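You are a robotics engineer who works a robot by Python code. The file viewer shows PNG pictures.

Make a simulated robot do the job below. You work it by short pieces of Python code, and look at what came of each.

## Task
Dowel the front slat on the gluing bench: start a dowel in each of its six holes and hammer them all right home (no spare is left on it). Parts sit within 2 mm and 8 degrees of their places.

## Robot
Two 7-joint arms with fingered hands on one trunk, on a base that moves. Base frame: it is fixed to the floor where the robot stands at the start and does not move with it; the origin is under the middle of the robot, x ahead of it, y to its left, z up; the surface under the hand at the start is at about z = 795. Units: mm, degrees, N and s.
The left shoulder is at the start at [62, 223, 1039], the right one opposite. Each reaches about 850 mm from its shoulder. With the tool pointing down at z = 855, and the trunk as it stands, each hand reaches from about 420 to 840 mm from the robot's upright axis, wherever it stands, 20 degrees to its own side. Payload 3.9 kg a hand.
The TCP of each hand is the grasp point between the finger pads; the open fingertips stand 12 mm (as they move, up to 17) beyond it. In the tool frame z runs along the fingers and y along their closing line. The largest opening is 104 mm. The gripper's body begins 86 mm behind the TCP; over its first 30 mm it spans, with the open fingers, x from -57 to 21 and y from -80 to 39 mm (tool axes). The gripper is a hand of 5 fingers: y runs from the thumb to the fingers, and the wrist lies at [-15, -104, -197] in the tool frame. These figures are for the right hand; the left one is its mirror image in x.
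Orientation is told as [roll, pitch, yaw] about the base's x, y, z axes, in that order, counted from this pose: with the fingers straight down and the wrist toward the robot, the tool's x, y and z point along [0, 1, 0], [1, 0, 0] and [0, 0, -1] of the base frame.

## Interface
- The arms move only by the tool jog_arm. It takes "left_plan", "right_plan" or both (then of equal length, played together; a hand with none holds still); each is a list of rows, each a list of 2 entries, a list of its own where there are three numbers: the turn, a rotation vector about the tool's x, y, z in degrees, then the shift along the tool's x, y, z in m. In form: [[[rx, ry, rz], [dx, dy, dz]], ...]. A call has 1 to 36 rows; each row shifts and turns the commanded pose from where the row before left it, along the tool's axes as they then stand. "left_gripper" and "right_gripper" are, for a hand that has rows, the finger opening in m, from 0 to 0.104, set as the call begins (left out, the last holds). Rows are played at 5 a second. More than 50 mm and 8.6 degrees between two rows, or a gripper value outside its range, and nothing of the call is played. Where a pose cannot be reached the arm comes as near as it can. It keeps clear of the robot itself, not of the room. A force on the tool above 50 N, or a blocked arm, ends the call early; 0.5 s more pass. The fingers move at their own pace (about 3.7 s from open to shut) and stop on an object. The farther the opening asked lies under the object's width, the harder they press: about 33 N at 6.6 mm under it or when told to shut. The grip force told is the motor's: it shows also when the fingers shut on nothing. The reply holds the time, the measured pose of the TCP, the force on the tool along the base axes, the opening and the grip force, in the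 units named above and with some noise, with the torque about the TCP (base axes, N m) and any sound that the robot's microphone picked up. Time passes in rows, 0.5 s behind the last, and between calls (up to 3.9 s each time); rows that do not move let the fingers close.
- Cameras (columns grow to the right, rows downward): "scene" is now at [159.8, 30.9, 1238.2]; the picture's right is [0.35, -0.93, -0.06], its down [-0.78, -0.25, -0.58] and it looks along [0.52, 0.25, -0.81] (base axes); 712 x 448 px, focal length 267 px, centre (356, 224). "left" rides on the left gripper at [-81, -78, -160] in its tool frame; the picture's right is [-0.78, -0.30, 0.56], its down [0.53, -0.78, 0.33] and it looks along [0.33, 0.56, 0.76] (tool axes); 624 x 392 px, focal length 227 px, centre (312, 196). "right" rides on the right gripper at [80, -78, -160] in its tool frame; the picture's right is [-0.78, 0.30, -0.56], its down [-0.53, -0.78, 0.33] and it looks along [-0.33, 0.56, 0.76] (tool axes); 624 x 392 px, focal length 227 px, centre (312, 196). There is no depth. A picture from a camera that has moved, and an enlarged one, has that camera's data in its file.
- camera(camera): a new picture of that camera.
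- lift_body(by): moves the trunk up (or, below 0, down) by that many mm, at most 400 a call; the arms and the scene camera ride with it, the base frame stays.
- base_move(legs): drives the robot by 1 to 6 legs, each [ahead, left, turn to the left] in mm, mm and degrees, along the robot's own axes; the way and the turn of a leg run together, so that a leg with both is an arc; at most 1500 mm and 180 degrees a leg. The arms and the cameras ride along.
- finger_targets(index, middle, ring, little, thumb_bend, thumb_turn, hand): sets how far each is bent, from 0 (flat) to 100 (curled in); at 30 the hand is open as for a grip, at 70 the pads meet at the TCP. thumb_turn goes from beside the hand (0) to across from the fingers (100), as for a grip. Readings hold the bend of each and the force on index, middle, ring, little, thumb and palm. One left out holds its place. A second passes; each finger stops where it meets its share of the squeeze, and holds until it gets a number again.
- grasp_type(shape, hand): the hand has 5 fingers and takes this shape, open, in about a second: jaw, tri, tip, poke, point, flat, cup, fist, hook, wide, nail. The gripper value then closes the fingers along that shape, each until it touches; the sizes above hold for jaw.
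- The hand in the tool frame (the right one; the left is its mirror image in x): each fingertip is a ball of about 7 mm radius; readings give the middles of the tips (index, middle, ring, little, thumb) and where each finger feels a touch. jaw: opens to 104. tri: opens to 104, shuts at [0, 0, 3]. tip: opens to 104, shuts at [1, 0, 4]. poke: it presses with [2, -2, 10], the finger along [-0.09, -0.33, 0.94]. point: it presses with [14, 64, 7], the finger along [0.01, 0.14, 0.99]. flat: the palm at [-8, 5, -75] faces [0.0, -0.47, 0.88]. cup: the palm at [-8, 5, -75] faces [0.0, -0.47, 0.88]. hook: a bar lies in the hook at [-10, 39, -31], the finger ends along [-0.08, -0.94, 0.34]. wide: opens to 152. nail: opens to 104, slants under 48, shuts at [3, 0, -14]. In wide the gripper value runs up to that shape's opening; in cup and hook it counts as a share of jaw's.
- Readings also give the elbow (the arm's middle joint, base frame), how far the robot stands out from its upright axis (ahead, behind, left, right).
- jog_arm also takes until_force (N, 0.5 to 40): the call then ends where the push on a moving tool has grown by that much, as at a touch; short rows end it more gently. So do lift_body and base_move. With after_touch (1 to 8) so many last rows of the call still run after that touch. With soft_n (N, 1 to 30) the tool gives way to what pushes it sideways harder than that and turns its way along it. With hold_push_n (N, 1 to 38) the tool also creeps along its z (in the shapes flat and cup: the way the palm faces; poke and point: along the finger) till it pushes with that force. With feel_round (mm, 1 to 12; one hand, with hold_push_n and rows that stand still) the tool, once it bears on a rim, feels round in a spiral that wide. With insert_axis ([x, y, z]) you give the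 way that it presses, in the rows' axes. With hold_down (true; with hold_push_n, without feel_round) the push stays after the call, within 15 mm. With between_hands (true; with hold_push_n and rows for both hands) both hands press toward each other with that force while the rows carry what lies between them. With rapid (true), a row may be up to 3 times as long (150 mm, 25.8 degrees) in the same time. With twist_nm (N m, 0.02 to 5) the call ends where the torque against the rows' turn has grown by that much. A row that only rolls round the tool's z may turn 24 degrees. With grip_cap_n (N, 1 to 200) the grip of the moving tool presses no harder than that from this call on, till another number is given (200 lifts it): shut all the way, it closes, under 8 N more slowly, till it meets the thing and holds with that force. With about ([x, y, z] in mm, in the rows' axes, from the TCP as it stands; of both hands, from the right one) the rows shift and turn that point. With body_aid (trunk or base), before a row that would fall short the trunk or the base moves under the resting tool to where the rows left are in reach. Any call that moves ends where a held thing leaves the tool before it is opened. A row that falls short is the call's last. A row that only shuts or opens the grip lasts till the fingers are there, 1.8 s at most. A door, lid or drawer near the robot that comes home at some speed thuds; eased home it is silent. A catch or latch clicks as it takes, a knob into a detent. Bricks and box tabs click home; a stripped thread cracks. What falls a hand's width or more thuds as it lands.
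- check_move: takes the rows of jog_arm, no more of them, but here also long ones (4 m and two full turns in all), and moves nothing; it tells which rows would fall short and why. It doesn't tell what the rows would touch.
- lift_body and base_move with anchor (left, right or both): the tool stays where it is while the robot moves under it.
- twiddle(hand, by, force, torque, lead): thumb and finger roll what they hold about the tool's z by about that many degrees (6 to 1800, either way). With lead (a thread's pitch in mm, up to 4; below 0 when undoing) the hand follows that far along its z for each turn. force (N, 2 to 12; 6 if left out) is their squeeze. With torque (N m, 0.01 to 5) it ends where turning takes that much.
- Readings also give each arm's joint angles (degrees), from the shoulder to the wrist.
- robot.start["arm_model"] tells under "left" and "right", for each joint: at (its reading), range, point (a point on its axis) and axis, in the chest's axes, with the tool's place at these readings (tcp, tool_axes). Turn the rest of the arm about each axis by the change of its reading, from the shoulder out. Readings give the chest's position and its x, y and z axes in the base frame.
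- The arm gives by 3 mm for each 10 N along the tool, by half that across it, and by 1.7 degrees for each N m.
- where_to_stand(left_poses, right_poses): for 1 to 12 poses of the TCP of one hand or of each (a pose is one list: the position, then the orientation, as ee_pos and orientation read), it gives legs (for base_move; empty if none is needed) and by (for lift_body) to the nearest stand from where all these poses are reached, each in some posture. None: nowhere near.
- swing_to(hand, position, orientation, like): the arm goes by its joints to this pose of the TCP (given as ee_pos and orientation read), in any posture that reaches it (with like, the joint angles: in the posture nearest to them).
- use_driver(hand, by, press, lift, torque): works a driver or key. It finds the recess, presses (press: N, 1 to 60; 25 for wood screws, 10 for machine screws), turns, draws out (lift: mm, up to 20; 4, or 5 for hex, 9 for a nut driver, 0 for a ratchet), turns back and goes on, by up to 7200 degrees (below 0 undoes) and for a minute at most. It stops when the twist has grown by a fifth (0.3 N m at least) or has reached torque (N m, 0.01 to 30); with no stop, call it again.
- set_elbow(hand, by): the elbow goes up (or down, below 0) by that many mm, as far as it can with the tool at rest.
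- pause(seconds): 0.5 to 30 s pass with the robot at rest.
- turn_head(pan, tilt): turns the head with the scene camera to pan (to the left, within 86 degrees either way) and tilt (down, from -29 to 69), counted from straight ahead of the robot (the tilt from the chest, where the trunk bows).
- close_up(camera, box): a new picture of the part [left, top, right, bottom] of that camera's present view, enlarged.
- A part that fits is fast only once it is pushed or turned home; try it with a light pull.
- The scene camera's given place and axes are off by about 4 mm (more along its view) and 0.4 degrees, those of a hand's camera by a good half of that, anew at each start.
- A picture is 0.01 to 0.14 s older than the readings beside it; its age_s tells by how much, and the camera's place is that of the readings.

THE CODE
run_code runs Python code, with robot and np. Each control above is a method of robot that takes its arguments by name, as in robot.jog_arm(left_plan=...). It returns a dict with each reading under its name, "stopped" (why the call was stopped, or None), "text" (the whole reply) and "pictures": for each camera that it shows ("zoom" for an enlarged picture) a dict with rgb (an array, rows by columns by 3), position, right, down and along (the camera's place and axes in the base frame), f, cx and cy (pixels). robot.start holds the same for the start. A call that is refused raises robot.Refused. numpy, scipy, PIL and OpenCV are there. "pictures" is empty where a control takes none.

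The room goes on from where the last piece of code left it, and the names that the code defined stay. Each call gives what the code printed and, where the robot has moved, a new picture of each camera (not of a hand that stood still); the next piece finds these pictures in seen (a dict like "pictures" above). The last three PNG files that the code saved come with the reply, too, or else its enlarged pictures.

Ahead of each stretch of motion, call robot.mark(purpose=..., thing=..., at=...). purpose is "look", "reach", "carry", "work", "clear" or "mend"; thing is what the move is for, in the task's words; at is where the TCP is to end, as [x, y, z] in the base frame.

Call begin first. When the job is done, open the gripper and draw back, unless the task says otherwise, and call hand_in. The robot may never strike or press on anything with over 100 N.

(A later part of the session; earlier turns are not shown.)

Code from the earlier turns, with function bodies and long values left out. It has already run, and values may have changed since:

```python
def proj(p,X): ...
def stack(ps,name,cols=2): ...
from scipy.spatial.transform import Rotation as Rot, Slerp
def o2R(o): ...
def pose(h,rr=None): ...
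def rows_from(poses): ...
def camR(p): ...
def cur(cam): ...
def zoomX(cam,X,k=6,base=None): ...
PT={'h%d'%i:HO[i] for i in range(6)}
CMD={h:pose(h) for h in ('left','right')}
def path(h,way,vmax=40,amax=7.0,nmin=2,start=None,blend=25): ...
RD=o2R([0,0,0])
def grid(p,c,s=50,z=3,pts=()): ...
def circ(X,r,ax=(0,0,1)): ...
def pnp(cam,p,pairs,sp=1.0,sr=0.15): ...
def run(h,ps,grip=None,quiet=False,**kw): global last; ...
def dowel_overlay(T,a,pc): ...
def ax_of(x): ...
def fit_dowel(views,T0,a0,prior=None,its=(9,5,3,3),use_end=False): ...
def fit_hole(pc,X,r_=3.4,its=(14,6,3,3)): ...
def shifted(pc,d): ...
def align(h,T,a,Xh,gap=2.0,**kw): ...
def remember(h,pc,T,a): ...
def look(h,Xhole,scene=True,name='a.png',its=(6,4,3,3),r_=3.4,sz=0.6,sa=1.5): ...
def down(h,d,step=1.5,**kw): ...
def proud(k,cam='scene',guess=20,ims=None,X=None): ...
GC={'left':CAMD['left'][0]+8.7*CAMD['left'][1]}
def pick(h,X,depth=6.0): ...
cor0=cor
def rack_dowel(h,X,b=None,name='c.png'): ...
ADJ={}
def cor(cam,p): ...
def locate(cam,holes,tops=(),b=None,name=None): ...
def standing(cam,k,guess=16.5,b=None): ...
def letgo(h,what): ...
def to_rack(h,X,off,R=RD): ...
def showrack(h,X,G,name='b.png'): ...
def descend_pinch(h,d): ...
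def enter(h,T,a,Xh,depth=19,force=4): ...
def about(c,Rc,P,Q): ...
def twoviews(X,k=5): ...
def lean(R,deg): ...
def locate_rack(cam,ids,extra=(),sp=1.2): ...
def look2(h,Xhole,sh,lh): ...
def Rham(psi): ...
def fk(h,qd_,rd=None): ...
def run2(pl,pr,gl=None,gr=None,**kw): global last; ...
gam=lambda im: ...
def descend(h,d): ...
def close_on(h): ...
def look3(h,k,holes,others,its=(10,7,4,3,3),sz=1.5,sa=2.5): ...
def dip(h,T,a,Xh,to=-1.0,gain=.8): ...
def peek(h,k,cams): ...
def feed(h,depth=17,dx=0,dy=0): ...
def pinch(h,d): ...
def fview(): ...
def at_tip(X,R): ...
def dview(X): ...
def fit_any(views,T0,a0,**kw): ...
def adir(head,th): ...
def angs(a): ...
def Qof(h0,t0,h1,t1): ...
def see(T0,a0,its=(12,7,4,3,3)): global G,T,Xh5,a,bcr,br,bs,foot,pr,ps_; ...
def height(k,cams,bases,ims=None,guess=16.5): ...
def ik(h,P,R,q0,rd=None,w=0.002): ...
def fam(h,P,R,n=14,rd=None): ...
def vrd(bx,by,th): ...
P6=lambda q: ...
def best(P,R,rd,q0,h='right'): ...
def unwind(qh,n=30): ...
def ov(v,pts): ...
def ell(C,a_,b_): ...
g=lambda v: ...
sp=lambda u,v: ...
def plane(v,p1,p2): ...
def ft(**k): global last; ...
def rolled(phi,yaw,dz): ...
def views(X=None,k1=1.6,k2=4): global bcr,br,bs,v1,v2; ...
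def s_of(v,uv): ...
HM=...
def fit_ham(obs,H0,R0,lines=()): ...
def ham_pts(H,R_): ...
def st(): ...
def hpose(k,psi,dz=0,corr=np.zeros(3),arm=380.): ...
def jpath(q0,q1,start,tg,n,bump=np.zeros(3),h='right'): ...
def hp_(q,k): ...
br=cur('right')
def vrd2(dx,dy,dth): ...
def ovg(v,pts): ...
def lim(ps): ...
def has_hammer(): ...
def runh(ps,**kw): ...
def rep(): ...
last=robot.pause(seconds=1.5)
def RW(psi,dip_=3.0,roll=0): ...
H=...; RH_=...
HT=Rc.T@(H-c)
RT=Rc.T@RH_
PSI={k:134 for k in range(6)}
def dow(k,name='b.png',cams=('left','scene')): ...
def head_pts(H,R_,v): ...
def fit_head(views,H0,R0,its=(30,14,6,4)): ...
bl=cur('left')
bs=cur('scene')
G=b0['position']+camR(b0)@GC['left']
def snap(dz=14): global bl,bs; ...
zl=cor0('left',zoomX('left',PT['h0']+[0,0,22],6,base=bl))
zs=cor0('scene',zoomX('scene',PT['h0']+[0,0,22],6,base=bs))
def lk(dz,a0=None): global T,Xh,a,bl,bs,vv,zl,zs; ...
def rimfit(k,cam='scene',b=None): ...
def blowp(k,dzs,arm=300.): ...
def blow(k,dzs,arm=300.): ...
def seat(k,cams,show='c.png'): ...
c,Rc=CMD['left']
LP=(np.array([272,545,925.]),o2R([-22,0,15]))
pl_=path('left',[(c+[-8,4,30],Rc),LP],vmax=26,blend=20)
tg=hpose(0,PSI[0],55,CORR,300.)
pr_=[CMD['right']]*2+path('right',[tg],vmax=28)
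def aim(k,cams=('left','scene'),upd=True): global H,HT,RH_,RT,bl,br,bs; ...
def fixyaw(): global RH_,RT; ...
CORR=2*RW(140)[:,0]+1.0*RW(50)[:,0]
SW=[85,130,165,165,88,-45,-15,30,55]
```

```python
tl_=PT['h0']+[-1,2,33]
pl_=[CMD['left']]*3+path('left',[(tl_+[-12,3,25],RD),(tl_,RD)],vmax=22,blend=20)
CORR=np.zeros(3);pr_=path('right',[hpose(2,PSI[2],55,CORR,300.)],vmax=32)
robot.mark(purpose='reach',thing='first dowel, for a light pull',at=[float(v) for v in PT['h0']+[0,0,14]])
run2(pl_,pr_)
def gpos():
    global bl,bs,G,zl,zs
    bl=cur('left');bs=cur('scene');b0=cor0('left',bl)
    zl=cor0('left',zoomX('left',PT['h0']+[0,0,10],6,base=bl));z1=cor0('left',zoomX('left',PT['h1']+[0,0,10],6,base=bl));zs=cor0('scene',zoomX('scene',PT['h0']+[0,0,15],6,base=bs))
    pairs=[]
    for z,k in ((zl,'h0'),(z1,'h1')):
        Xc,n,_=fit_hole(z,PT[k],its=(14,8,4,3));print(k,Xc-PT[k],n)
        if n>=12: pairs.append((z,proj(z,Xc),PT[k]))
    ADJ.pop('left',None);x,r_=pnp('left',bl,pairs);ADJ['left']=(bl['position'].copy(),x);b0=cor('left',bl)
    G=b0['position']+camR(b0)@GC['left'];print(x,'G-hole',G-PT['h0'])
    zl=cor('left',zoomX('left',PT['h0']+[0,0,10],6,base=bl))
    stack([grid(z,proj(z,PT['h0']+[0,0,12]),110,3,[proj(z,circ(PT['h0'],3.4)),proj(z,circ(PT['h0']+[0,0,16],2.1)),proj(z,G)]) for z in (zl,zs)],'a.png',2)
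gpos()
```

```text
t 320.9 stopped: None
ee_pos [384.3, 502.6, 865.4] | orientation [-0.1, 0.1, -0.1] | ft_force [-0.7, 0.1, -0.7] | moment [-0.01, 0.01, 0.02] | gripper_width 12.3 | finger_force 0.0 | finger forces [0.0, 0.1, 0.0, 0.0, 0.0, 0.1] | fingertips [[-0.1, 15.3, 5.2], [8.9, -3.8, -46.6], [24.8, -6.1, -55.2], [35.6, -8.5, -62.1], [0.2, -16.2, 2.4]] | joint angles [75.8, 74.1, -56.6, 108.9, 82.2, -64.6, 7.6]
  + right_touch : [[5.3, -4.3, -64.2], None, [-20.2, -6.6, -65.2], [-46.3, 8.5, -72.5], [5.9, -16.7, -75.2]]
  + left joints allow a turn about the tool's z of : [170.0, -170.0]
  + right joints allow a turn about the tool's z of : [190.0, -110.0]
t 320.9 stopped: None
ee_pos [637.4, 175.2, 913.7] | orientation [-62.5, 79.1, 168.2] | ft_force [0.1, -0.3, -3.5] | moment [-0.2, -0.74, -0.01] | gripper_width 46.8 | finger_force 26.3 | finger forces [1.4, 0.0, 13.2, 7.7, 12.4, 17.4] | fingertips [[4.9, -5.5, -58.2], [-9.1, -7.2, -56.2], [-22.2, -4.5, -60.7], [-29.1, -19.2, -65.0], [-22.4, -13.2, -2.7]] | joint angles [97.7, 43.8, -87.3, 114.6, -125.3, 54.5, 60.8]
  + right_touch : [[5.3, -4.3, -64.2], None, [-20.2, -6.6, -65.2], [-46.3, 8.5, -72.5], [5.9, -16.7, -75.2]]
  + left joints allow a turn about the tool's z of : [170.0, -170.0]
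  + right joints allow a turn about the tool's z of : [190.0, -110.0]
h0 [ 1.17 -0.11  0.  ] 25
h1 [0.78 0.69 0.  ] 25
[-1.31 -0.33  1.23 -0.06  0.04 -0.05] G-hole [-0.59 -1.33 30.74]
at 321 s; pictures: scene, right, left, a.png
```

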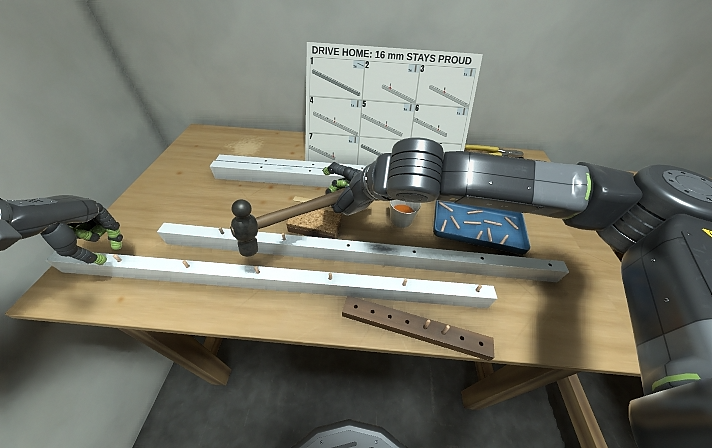

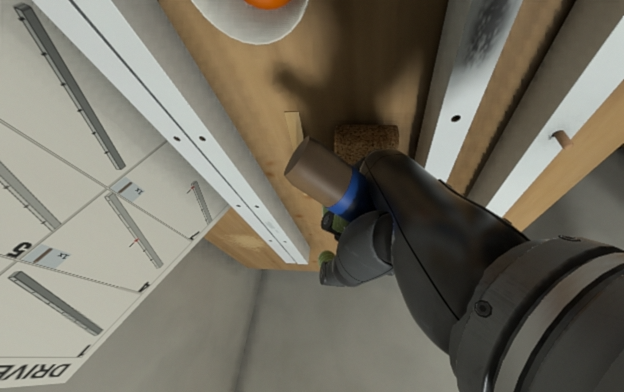

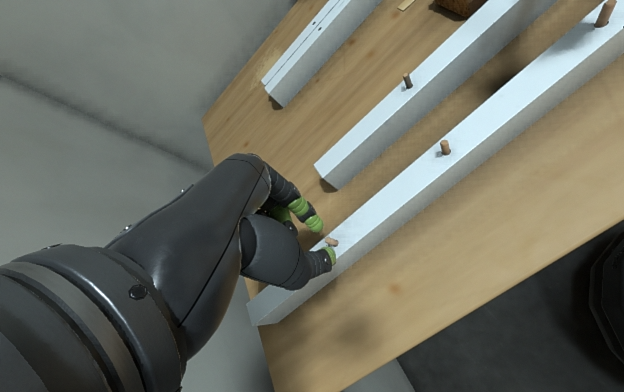

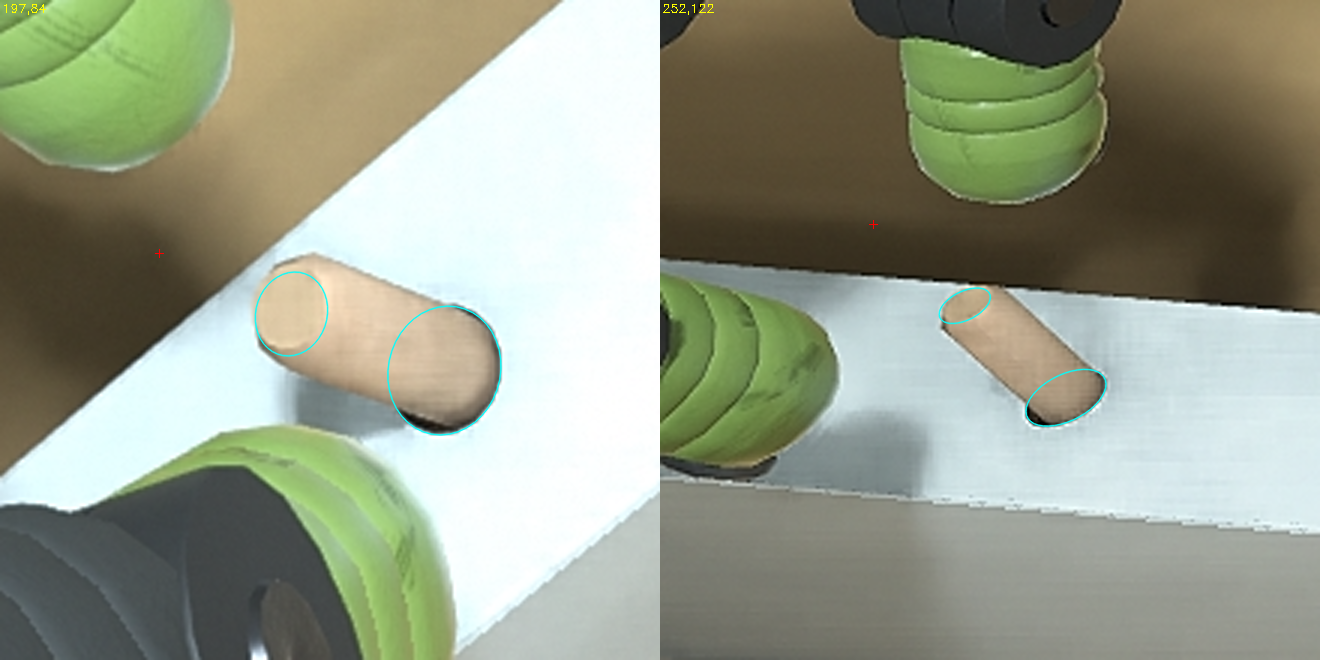

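```python
d=PT['h0']+[2.0,0.6,12.2]-G;c,Rc=CMD['left']
run('left',[(c,Rc)]+[(c+[d[0]*min(1,2.2*s),d[1]*min(1,2.2*s),d[2]*s],Rc) for s in (.15,.4,.65,.85,1)],until_force=3)
gpos();d=PT['h0']+[2.0,0.6,11.6]-G;print(d)
if np.linalg.norm(d)<3.5:
    c,Rc=CMD['left']
    run('left',[(c,Rc)]+[(c+d,Rc)]*7,grip=0,grip_cap_n=6);print(last.get('left_touch'),last.get('left_mean force'))
    ims=snap(6);f=last['left_finger forces']
    if f[0]>2.5 and f[4]>2.5:
        c,Rc=CMD['left']
        robot.mark(purpose='work',thing='light pull on the first dowel',at=[float(v) for v in c+[0,0,3]])
        run('left',[(c,Rc)]+[(c+[0,0,z],Rc) for z in (.8,1.7,2.6,3.2,3.2,3.2,3.2)],until_force=4);print(last.get('left_touch'),last.get('left_mean force'))
        ims+=snap(6)
    stack(ims,'a.png',2)
```

```text
t 322.3 stopped: None
ee_pos [388.3, 505.0, 849.4] | orientation [-0.1, 0.1, -0.1] | ft_force [-0.1, -0.7, -0.3] | moment [0.0, 0.01, 0.0] | gripper_width 12.3 | finger_force 0.1 | finger forces [0.0, 0.0, 0.0, 0.0, 0.0, 0.0] | fingertips [[-0.1, 15.3, 5.2], [8.9, -3.8, -46.6], [24.8, -6.1, -55.2], [35.6, -8.5, -62.1], [0.2, -16.2, 2.4]] | joint angles [73.9, 73.7, -57.3, 108.1, 80.9, -62.1, 7.2]
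  + right_touch : [[5.5, -5.2, -64.0], None, [-19.7, -5.8, -65.1], [-45.8, 8.8, -71.9], [4.9, -15.9, -74.3]]
  + left joints allow a turn about the tool's z of : [170.0, -160.0]
h0 [-0.42 -1.47  0.  ] 24
h1 [-0.83 -0.16  0.  ] 26
[-0.34  0.46  1.71 -0.02 -0.06 -0.05] G-hole [ 3.34  0.79 13.76]
[-1.34 -0.19 -2.16]
t 324.2 stopped: None
ee_pos [386.5, 504.1, 846.1] | orientation [-0.1, 0.0, -0.1] | ft_force [0.7, 0.6, 1.0] | moment [0.0, -0.04, 0.02] | gripper_width 1.3 | finger_force 4.2 | finger forces [5.8, 0.1, 0.0, 0.0, 6.2, 0.0] | fingertips [[-0.8, 9.1, 3.8], [9.5, -2.7, -56.7], [24.7, -5.9, -64.2], [36.2, -6.6, -70.2], [2.0, -7.5, 3.3]] | joint angles [73.5, 74.1, -57.4, 108.4, 80.8, -61.6, 7.2]
  + left_mean force : [0.64, 0.79, 1.4]
  + left_touch : [[-4.2, 9.9, 11.6], None, None, None, [-2.4, -4.2, 4.7]]
  + right_mean force : [0.14, -0.17, -4.06]
  + right_touch : [[5.3, -5.3, -63.4], None, [-20.2, -6.3, -65.1], [-45.1, 8.7, -72.3], [5.7, -15.8, -75.1]]
  + left joints allow a turn about the tool's z of : [170.0, -160.0]
[[-4.2, 9.9, 11.6], None, None, None, [-2.4, -4.2, 4.7]] [0.64, 0.79, 1.4]
t 326.0 stopped: None
ee_pos [386.2, 504.6, 849.0] | orientation [-0.1, 0.1, -0.1] | ft_force [-0.2, 0.6, -0.1] | moment [-0.01, 0.0, -0.02] | gripper_width 0.9 | finger_force 3.1 | finger forces [2.2, 0.0, 0.0, 0.1, 2.6, 0.0] | fingertips [[-1.2, 7.8, 4.2], [8.0, -2.9, -53.0], [24.6, -6.1, -60.5], [36.1, -6.3, -67.1], [-0.1, -8.4, 2.1]] | joint angles [73.8, 74.1, -57.2, 108.4, 81.1, -62.1, 7.1]
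  + left_mean force : [-0.11, 0.45, -0.59]
  + left_touch : [[-2.6, 1.7, 4.1], None, None, None, [-2.6, -3.0, 3.3]]
  + right_mean force : [-0.01, -0.78, -4.04]
  + right_touch : [[4.5, -4.7, -63.7], None, [-19.5, -5.9, -64.8], [-45.6, 9.5, -71.6], [6.1, -17.0, -74.9]]
  + left joints allow a turn about the tool's z of : [170.0, -160.0]
[[-2.6, 1.7, 4.1], None, None, None, [-2.6, -3.0, 3.3]] [-0.11, 0.45, -0.59]
at 326 s; pictures: scene, left, a.png
```

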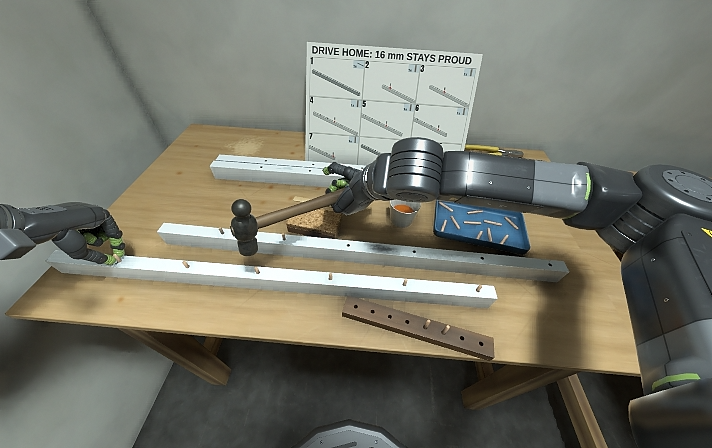

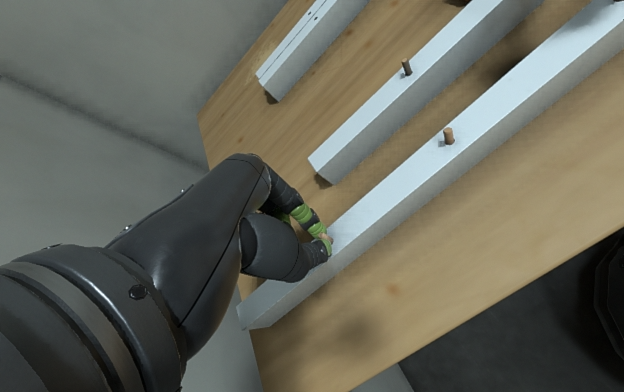

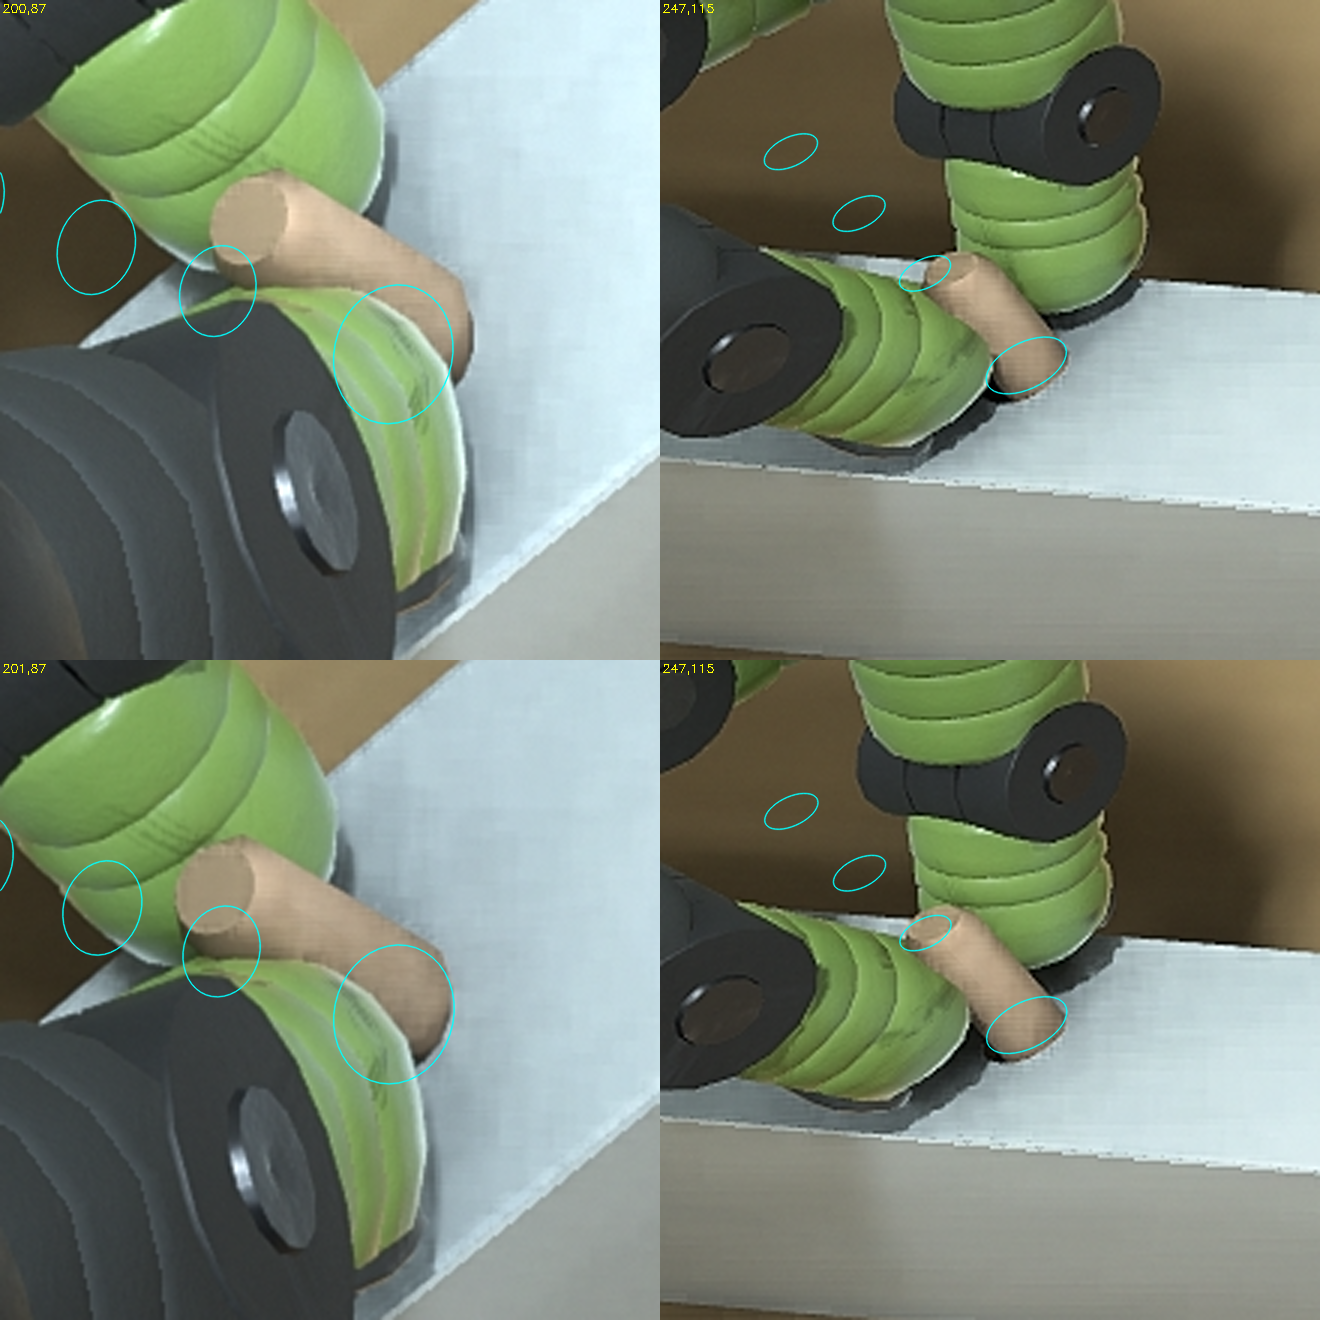

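```python
last=robot.pause(seconds=1.0);print(last['left_mean force'],last['left_finger forces'])
letgo('left','first dowel');print(last.get('left_mean force'))
bl=cur('left');bs=cur('scene');br=cur('right')
ims=seat(0,('left','scene'),None)+seat(1,('left','scene'),None)+seat(2,('right','scene'),None)
stack(ims,'c.png',2)
```

```text
[-0.28, 0.4, -0.02] [2.3, 0.1, 0.0, 0.0, 2.5, 0.1]
[0.0, 0.0, 0.1, 0.0, 0.1, 0.0] [0.8, -0.7, 0.3] []
[0.09, 0.26, -0.06]
left [ 0.41 -0.04  0.  ] 19 | scene [-1.05 -0.64  0.  ] 15 | 
top [-0.83  0.27 16.22] at mouth [-0.8   0.31  0.22] sd [0.09 0.12 0.17 0.41 0.5 ]
left [0.39 0.37 0.  ] 26 | scene [-0.89 -0.48  0.  ] 27 | 
top [-0.08  0.09 16.04] at mouth [-0.07  0.    0.04] sd [0.07 0.04 0.1  0.33 0.19]
right [ 1.1  -0.05  0.  ] 8 | scene [-0.73 -0.4   0.  ] 25 | 
top [ 0.16  0.49 15.97] at mouth [ 0.39  0.85 -0.03] sd [0.27 0.28 0.52 1.53 1.56]
at 329 s; pictures: scene, left, c.png
```

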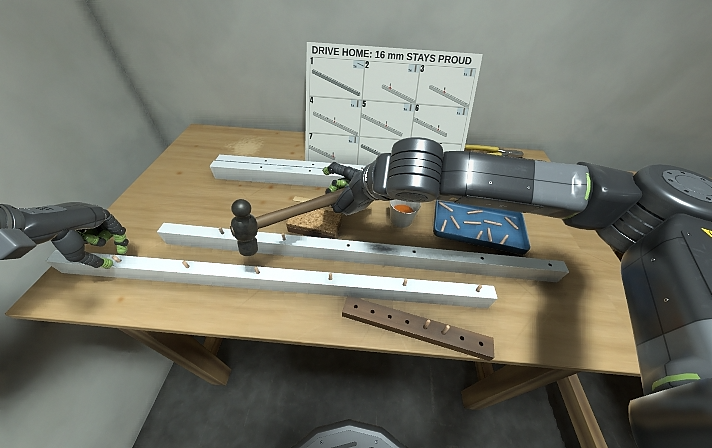

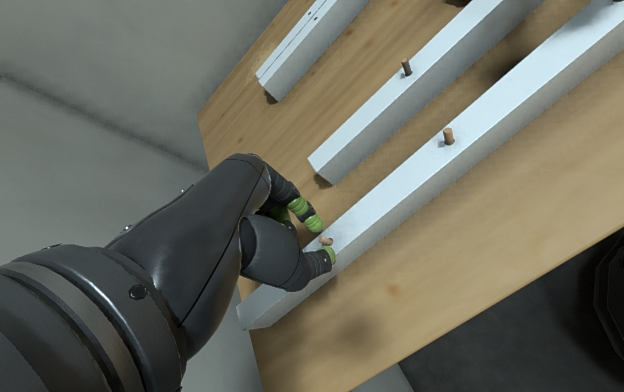

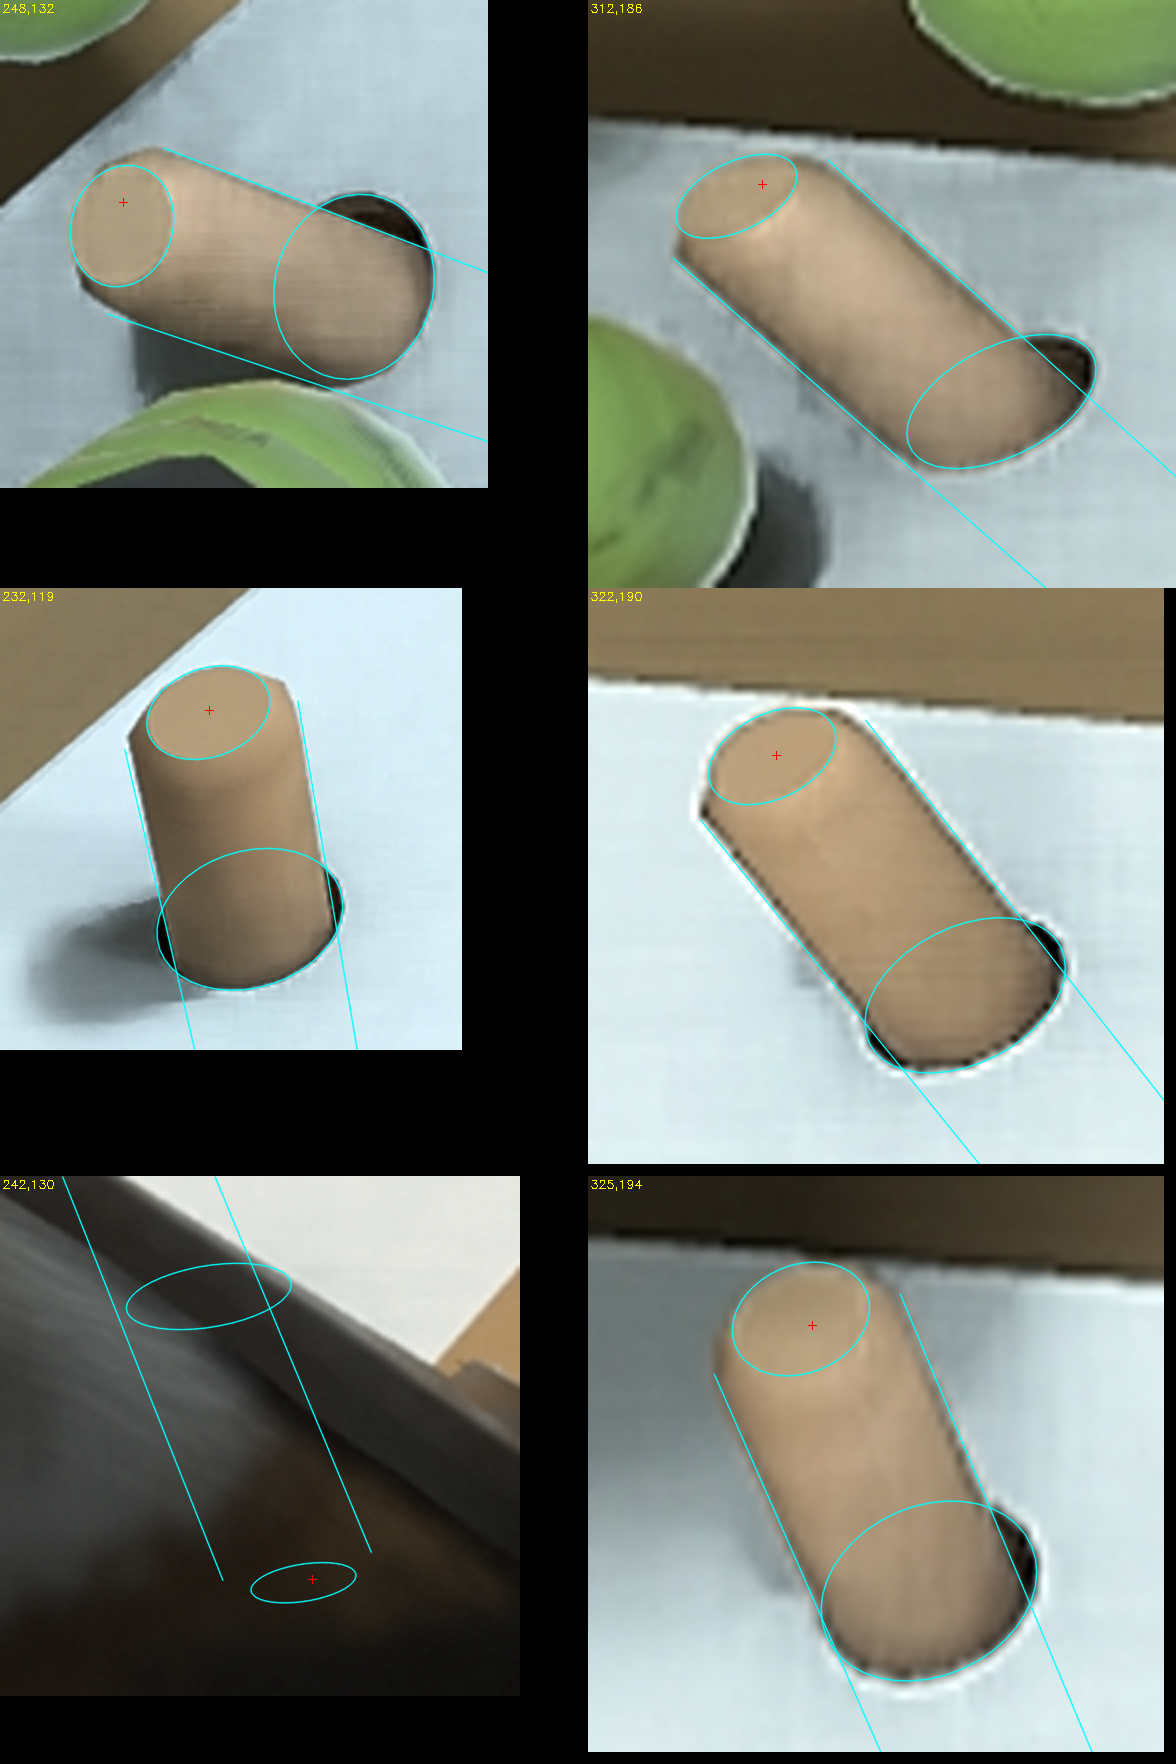

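```python
for k,d in zip(range(6),((-1.05,-.6),(-.9,-.5),(-.73,-.4),(-.55,-.4),(-.4,-.4),(-.2,-.4))): PT['h%d'%k]=PT['h%d'%k]+[*d,0]
c,Rc=CMD['left'];tl_=PT['h1']+[2,3,32]
robot.mark(purpose='reach',thing='second dowel, for a light pull',at=[float(v) for v in PT['h1']+[2,3,14]])
ps=[(c,Rc),(c+[0,0,7],Rc)]+path('left',[(c+[1,-8,40],Rc),(tl_+[-1,10,18],RD),(tl_,RD)],start=(c+[0,0,20],Rc),vmax=26,blend=14)
assert robot.check_move(left_plan=rows_from(ps))['text'].startswith('every')
run('left',ps)
def gpos(k):
    global bl,bs,G,zl,zs
    k0,k1='h%d'%k,'h%d'%(k+1);bl=cur('left');bs=cur('scene');pairs=[]
    for kk in (k0,k1):
        z=cor0('left',zoomX('left',PT[kk]+[0,0,10],6,base=bl));Xc,n,_=fit_hole(z,PT[kk],its=(14,8,4,3));print(kk,Xc-PT[kk],n)
        if n>=12: pairs.append((z,proj(z,Xc),PT[kk]))
    ADJ.pop('left',None);x,r_=pnp('left',bl,pairs);ADJ['left']=(bl['position'].copy(),x);b0=cor('left',bl)
    G=b0['position']+camR(b0)@GC['left'];print(x,'G-hole',G-PT[k0])
    zl=cor('left',zoomX('left',PT[k0]+[0,0,10],6,base=bl));zs=cor0('scene',zoomX('scene',PT[k0]+[0,0,15],6,base=bs))
    stack([grid(z,proj(z,PT[k0]+[0,0,12]),110,3,[proj(z,circ(PT[k0],3.4)),proj(z,circ(PT[k0]+[0,0,16],2.1)),proj(z,G)]) for z in (zl,zs)],'a.png',2)
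gpos(1)
d=PT['h1']+[1.8,0.0,13]-G;c,Rc=CMD['left'];assert np.linalg.norm(d[:2])<5
run('left',[(c,Rc)]+[(c+[d[0]*min(1,2.2*s),d[1]*min(1,2.2*s),d[2]*s],Rc) for s in (.15,.4,.65,.85,1)],until_force=3)
gpos(1)
```

```text
t 330.9 stopped: None
ee_pos [409.7, 379.5, 866.6] | orientation [0.0, 0.1, -0.1] | ft_force [-0.1, -0.2, -0.5] | moment [0.0, 0.03, 0.01] | gripper_width 15.1 | finger_force 0.1 | finger forces [0.1, 0.1, 0.0, 0.1, 0.0, 0.0] | fingertips [[-0.3, 14.8, 3.2], [7.7, -4.3, -46.3], [24.3, -7.6, -55.0], [37.1, -7.0, -61.9], [0.4, -15.7, 3.2]] | joint angles [79.2, 63.0, -59.7, 123.4, 68.5, -72.9, 32.6]
  + right_touch : [[4.9, -4.8, -64.4], None, [-19.2, -5.6, -64.6], [-45.9, 9.1, -72.1], [5.8, -15.8, -74.6]]
  + left joints allow a turn about the tool's z of : [200.0, -150.0]
h1 [ 1.44 -0.41  0.  ] 26
h2 [ 1.31 -0.27  0.  ] 18
[-1.16  0.21  0.28 -0.09  0.02 -0.  ] G-hole [ 3.41 -0.46 31.87]
t 332.4 stopped: None
ee_pos [407.6, 380.8, 848.0] | orientation [-0.1, 0.1, -0.1] | ft_force [0.5, -0.4, -0.3] | moment [0.01, -0.01, -0.03] | gripper_width 15.1 | finger_force 0.0 | finger forces [0.0, 0.0, 0.0, 0.0, 0.0, 0.1] | fingertips [[-0.3, 14.8, 3.2], [7.7, -4.3, -46.3], [24.3, -7.6, -55.0], [37.1, -7.0, -61.9], [0.4, -15.7, 3.2]] | joint angles [76.5, 63.7, -60.6, 123.8, 66.1, -70.4, 32.7]
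  + right_touch : [[4.9, -5.2, -64.6], None, [-20.1, -6.8, -65.3], [-45.6, 9.0, -71.9], [6.1, -15.0, -75.3]]
  + left joints allow a turn about the tool's z of : [200.0, -130.0]
h1 [1.05 0.75 0.  ] 24
h2 [0.72 0.88 0.  ] 19
[-0.85 -0.63  0.3  -0.04  0.07 -0.08] G-hole [ 1.94 -0.27 11.52]
at 332 s; pictures: scene, left, a.png
```

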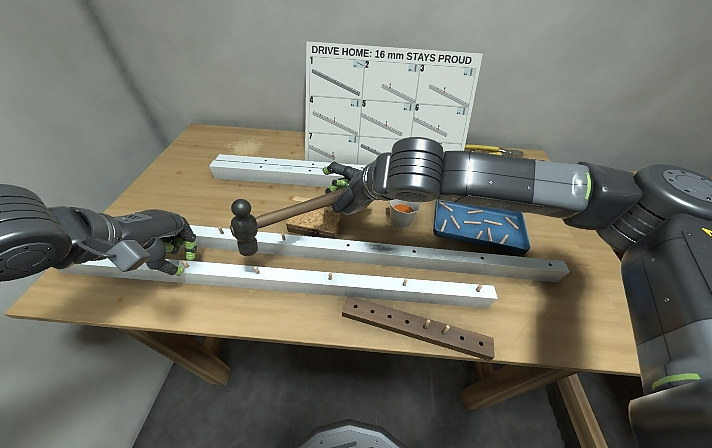

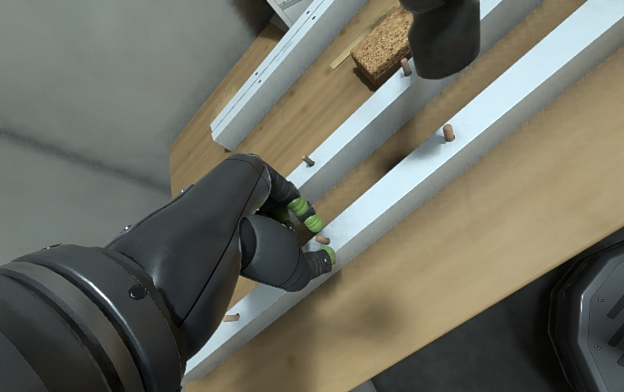

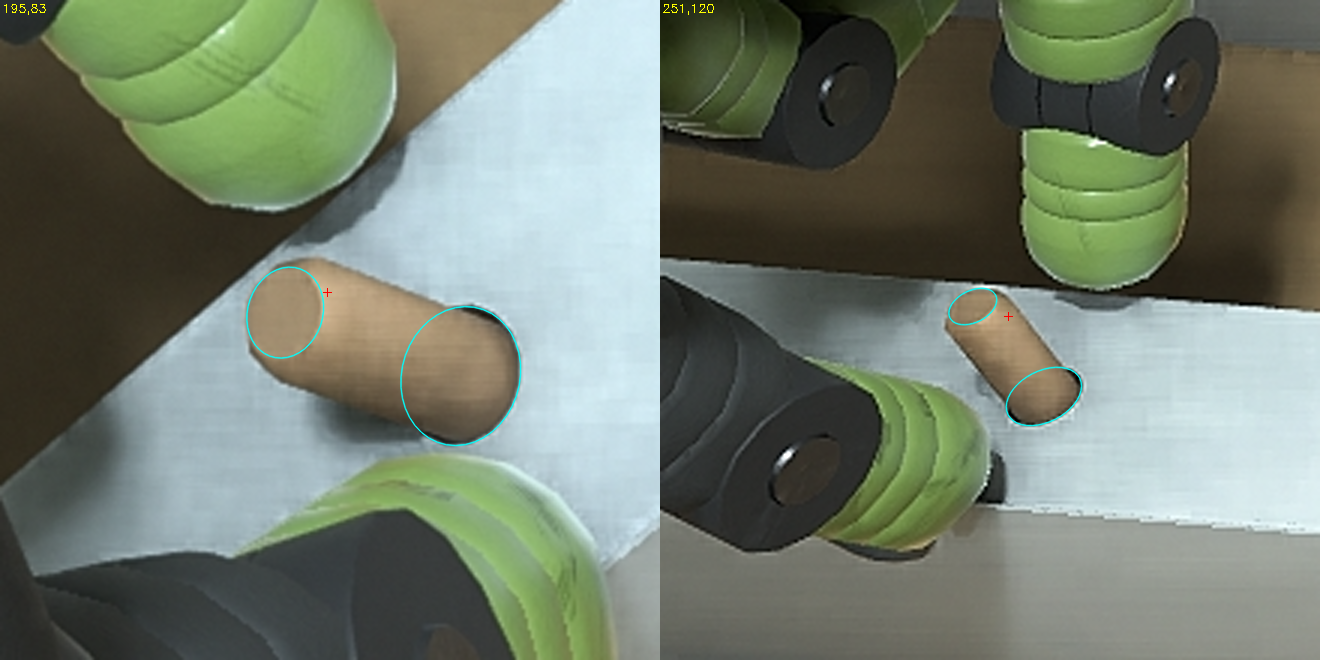

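```python
def snap(k,dz=6):
    global bl,bs
    X=PT['h%d'%k];bl=cur('left');bs=cur('scene')
    zl=cor0('left',zoomX('left',X+[0,0,dz],6,base=bl));zs=cor0('scene',zoomX('scene',X+[0,0,dz],6,base=bs))
    return [grid(z,proj(z,X+[0,0,dz]),110,3,[proj(z,circ(X,3.4)),proj(z,circ(X+[0,0,16],2.1))]) for z in (zl,zs)]
c,Rc=CMD['left']
run('left',[(c,Rc)]+[(c+[-.3,-.5,.8],Rc)]*7,grip=0,grip_cap_n=6);print(last.get('left_touch'),last.get('left_mean force'))
ims=snap(1);f=last['left_finger forces']
if f[0]>2.5 and f[4]>2.5:
    c,Rc=CMD['left']
    robot.mark(purpose='work',thing='light pull on the second dowel',at=[float(v) for v in c+[0,0,3]])
    run('left',[(c,Rc)]+[(c+[0,0,z],Rc) for z in (.8,1.7,2.6,3.2,3.2,3.2,3.2)],until_force=4);print(last.get('left_touch'),last.get('left_mean force'))
    ims+=snap(1)
stack(ims,'a.png',2)
```

```text
t 334.7 stopped: None
ee_pos [405.9, 381.2, 848.9] | orientation [0.0, 0.1, -0.1] | ft_force [-0.3, -0.4, 0.6] | moment [0.04, -0.01, -0.08] | gripper_width 0.4 | finger_force 5.9 | finger forces [6.0, 0.0, 0.1, 0.0, 5.8, 0.0] | fingertips [[-0.7, 6.3, 3.9], [7.6, -2.0, -58.3], [25.0, -5.1, -64.9], [36.7, -6.1, -70.2], [0.1, -9.6, 2.8]] | joint angles [76.7, 63.8, -60.5, 123.9, 66.3, -70.5, 32.7]
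  + left_mean force : [0.3, 0.01, 0.05]
  + left_touch : [[-1.1, 2.1, 4.1], None, None, None, [-0.4, -4.4, 3.7]]
  + right_mean force : [0.05, -0.17, -4.28]
  + right_touch : [[5.5, -5.5, -64.4], None, [-20.0, -6.5, -65.1], [-46.3, 8.9, -71.8], [5.5, -16.1, -75.1]]
  + left joints allow a turn about the tool's z of : [200.0, -130.0]
[[-1.1, 2.1, 4.1], None, None, None, [-0.4, -4.4, 3.7]] [0.3, 0.01, 0.05]
t 336.3 stopped: None
ee_pos [405.7, 380.9, 850.4] | orientation [0.0, 0.1, -0.1] | ft_force [-0.2, -0.5, 0.1] | moment [0.01, 0.01, -0.03] | gripper_width 0.6 | finger_force 5.6 | finger forces [6.2, 0.1, 0.0, 0.0, 6.0, 0.0] | fingertips [[-0.7, 6.3, 3.9], [7.8, -2.6, -58.7], [25.0, -3.1, -66.0], [37.6, -6.2, -71.2], [0.1, -9.6, 2.8]] | joint angles [76.9, 63.7, -60.4, 124.0, 66.5, -70.9, 32.8]
  + left_mean force : [-0.26, -0.35, 0.36]
  + left_touch : [[-0.3, 2.4, 4.0], None, None, None, [-1.7, -2.7, 2.9]]
  + right_mean force : [0.32, -0.24, -3.97]
  + right_touch : [[5.4, -5.2, -63.8], None, [-20.0, -6.3, -64.7], [-46.3, 9.0, -72.3], [5.1, -16.6, -74.7]]
  + left joints allow a turn about the tool's z of : [200.0, -130.0]
[[-0.3, 2.4, 4.0], None, None, None, [-1.7, -2.7, 2.9]] [-0.26, -0.35, 0.36]
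at 336 s; pictures: scene, left, a.png
```

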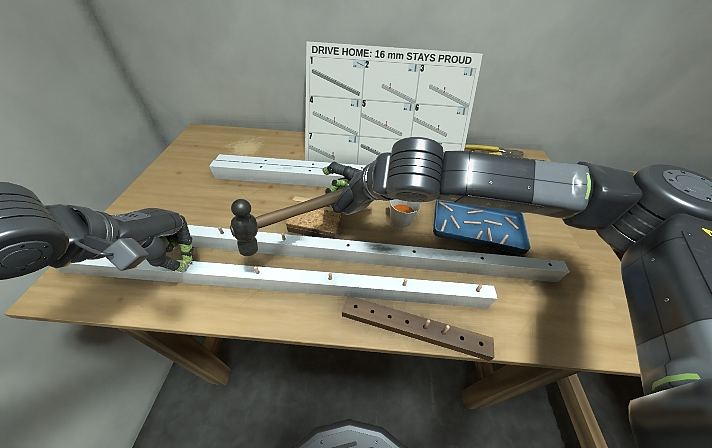

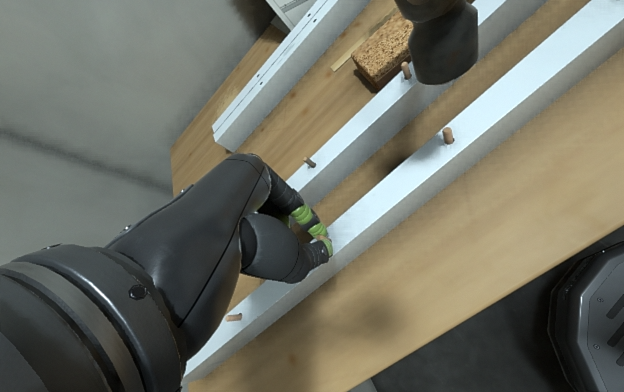

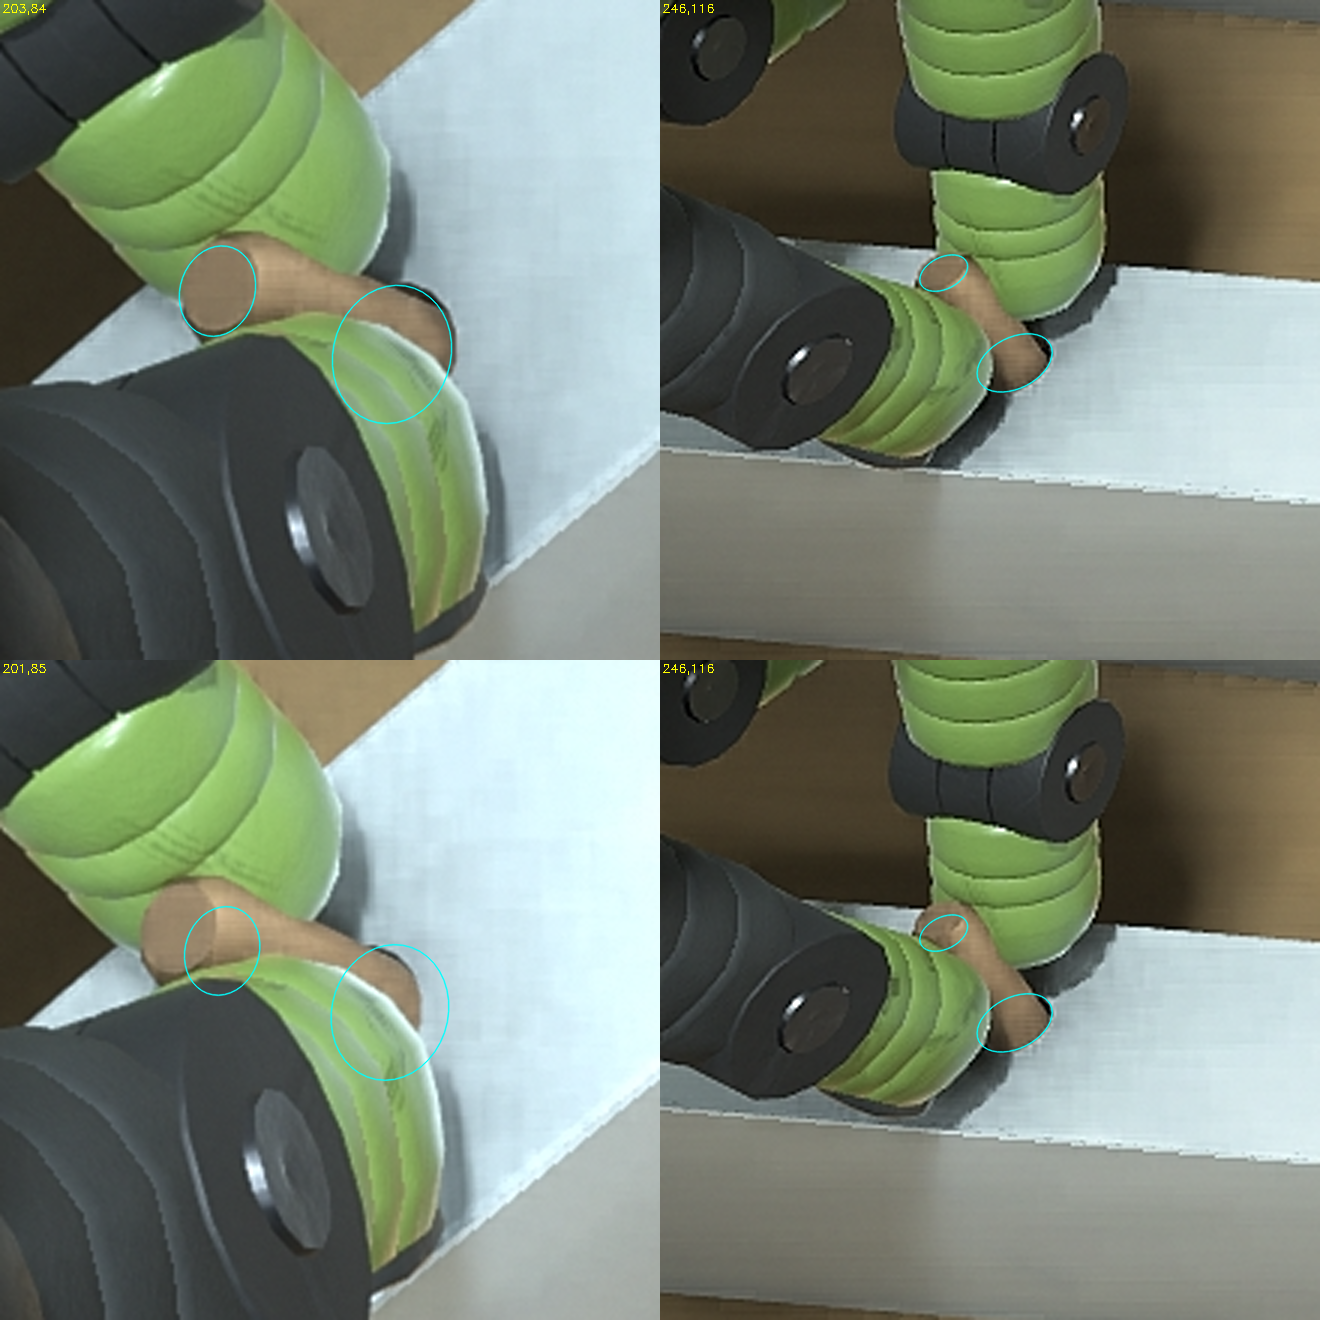

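```python
c,Rc=CMD['left']
run('left',[(c,Rc),(c+[0,1.2,-1],Rc),(c+[0,1.2,-1],Rc)],quiet=True)
letgo('left','second dowel')
bl=cur('left');bs=cur('scene');br=cur('right')
ims=seat(1,('left','scene'),None)+seat(2,('left','scene'),None)
stack(ims,'c.png',2)
```

```text
[0.0, 0.1, 0.0, 0.0, 0.0, 0.1] [-0.3, 0.0, -0.3] []
left [0.27 0.19 0.  ] 25 | scene [-0.05  0.05  0.  ] 27 | 
top [-0.05  0.45 16.19] at mouth [0.01 0.27 0.19] sd [0.14 0.16 0.28 0.59 0.72]
left [0.41 0.14 0.  ] 19 | scene [ 0.06 -0.01  0.  ] 26 | 
top [-0.05  0.48 16.05] at mouth [-0.05  0.38  0.05] sd [0.09 0.05 0.14 0.39 0.2 ]
at 339 s; pictures: scene, left, c.png
```

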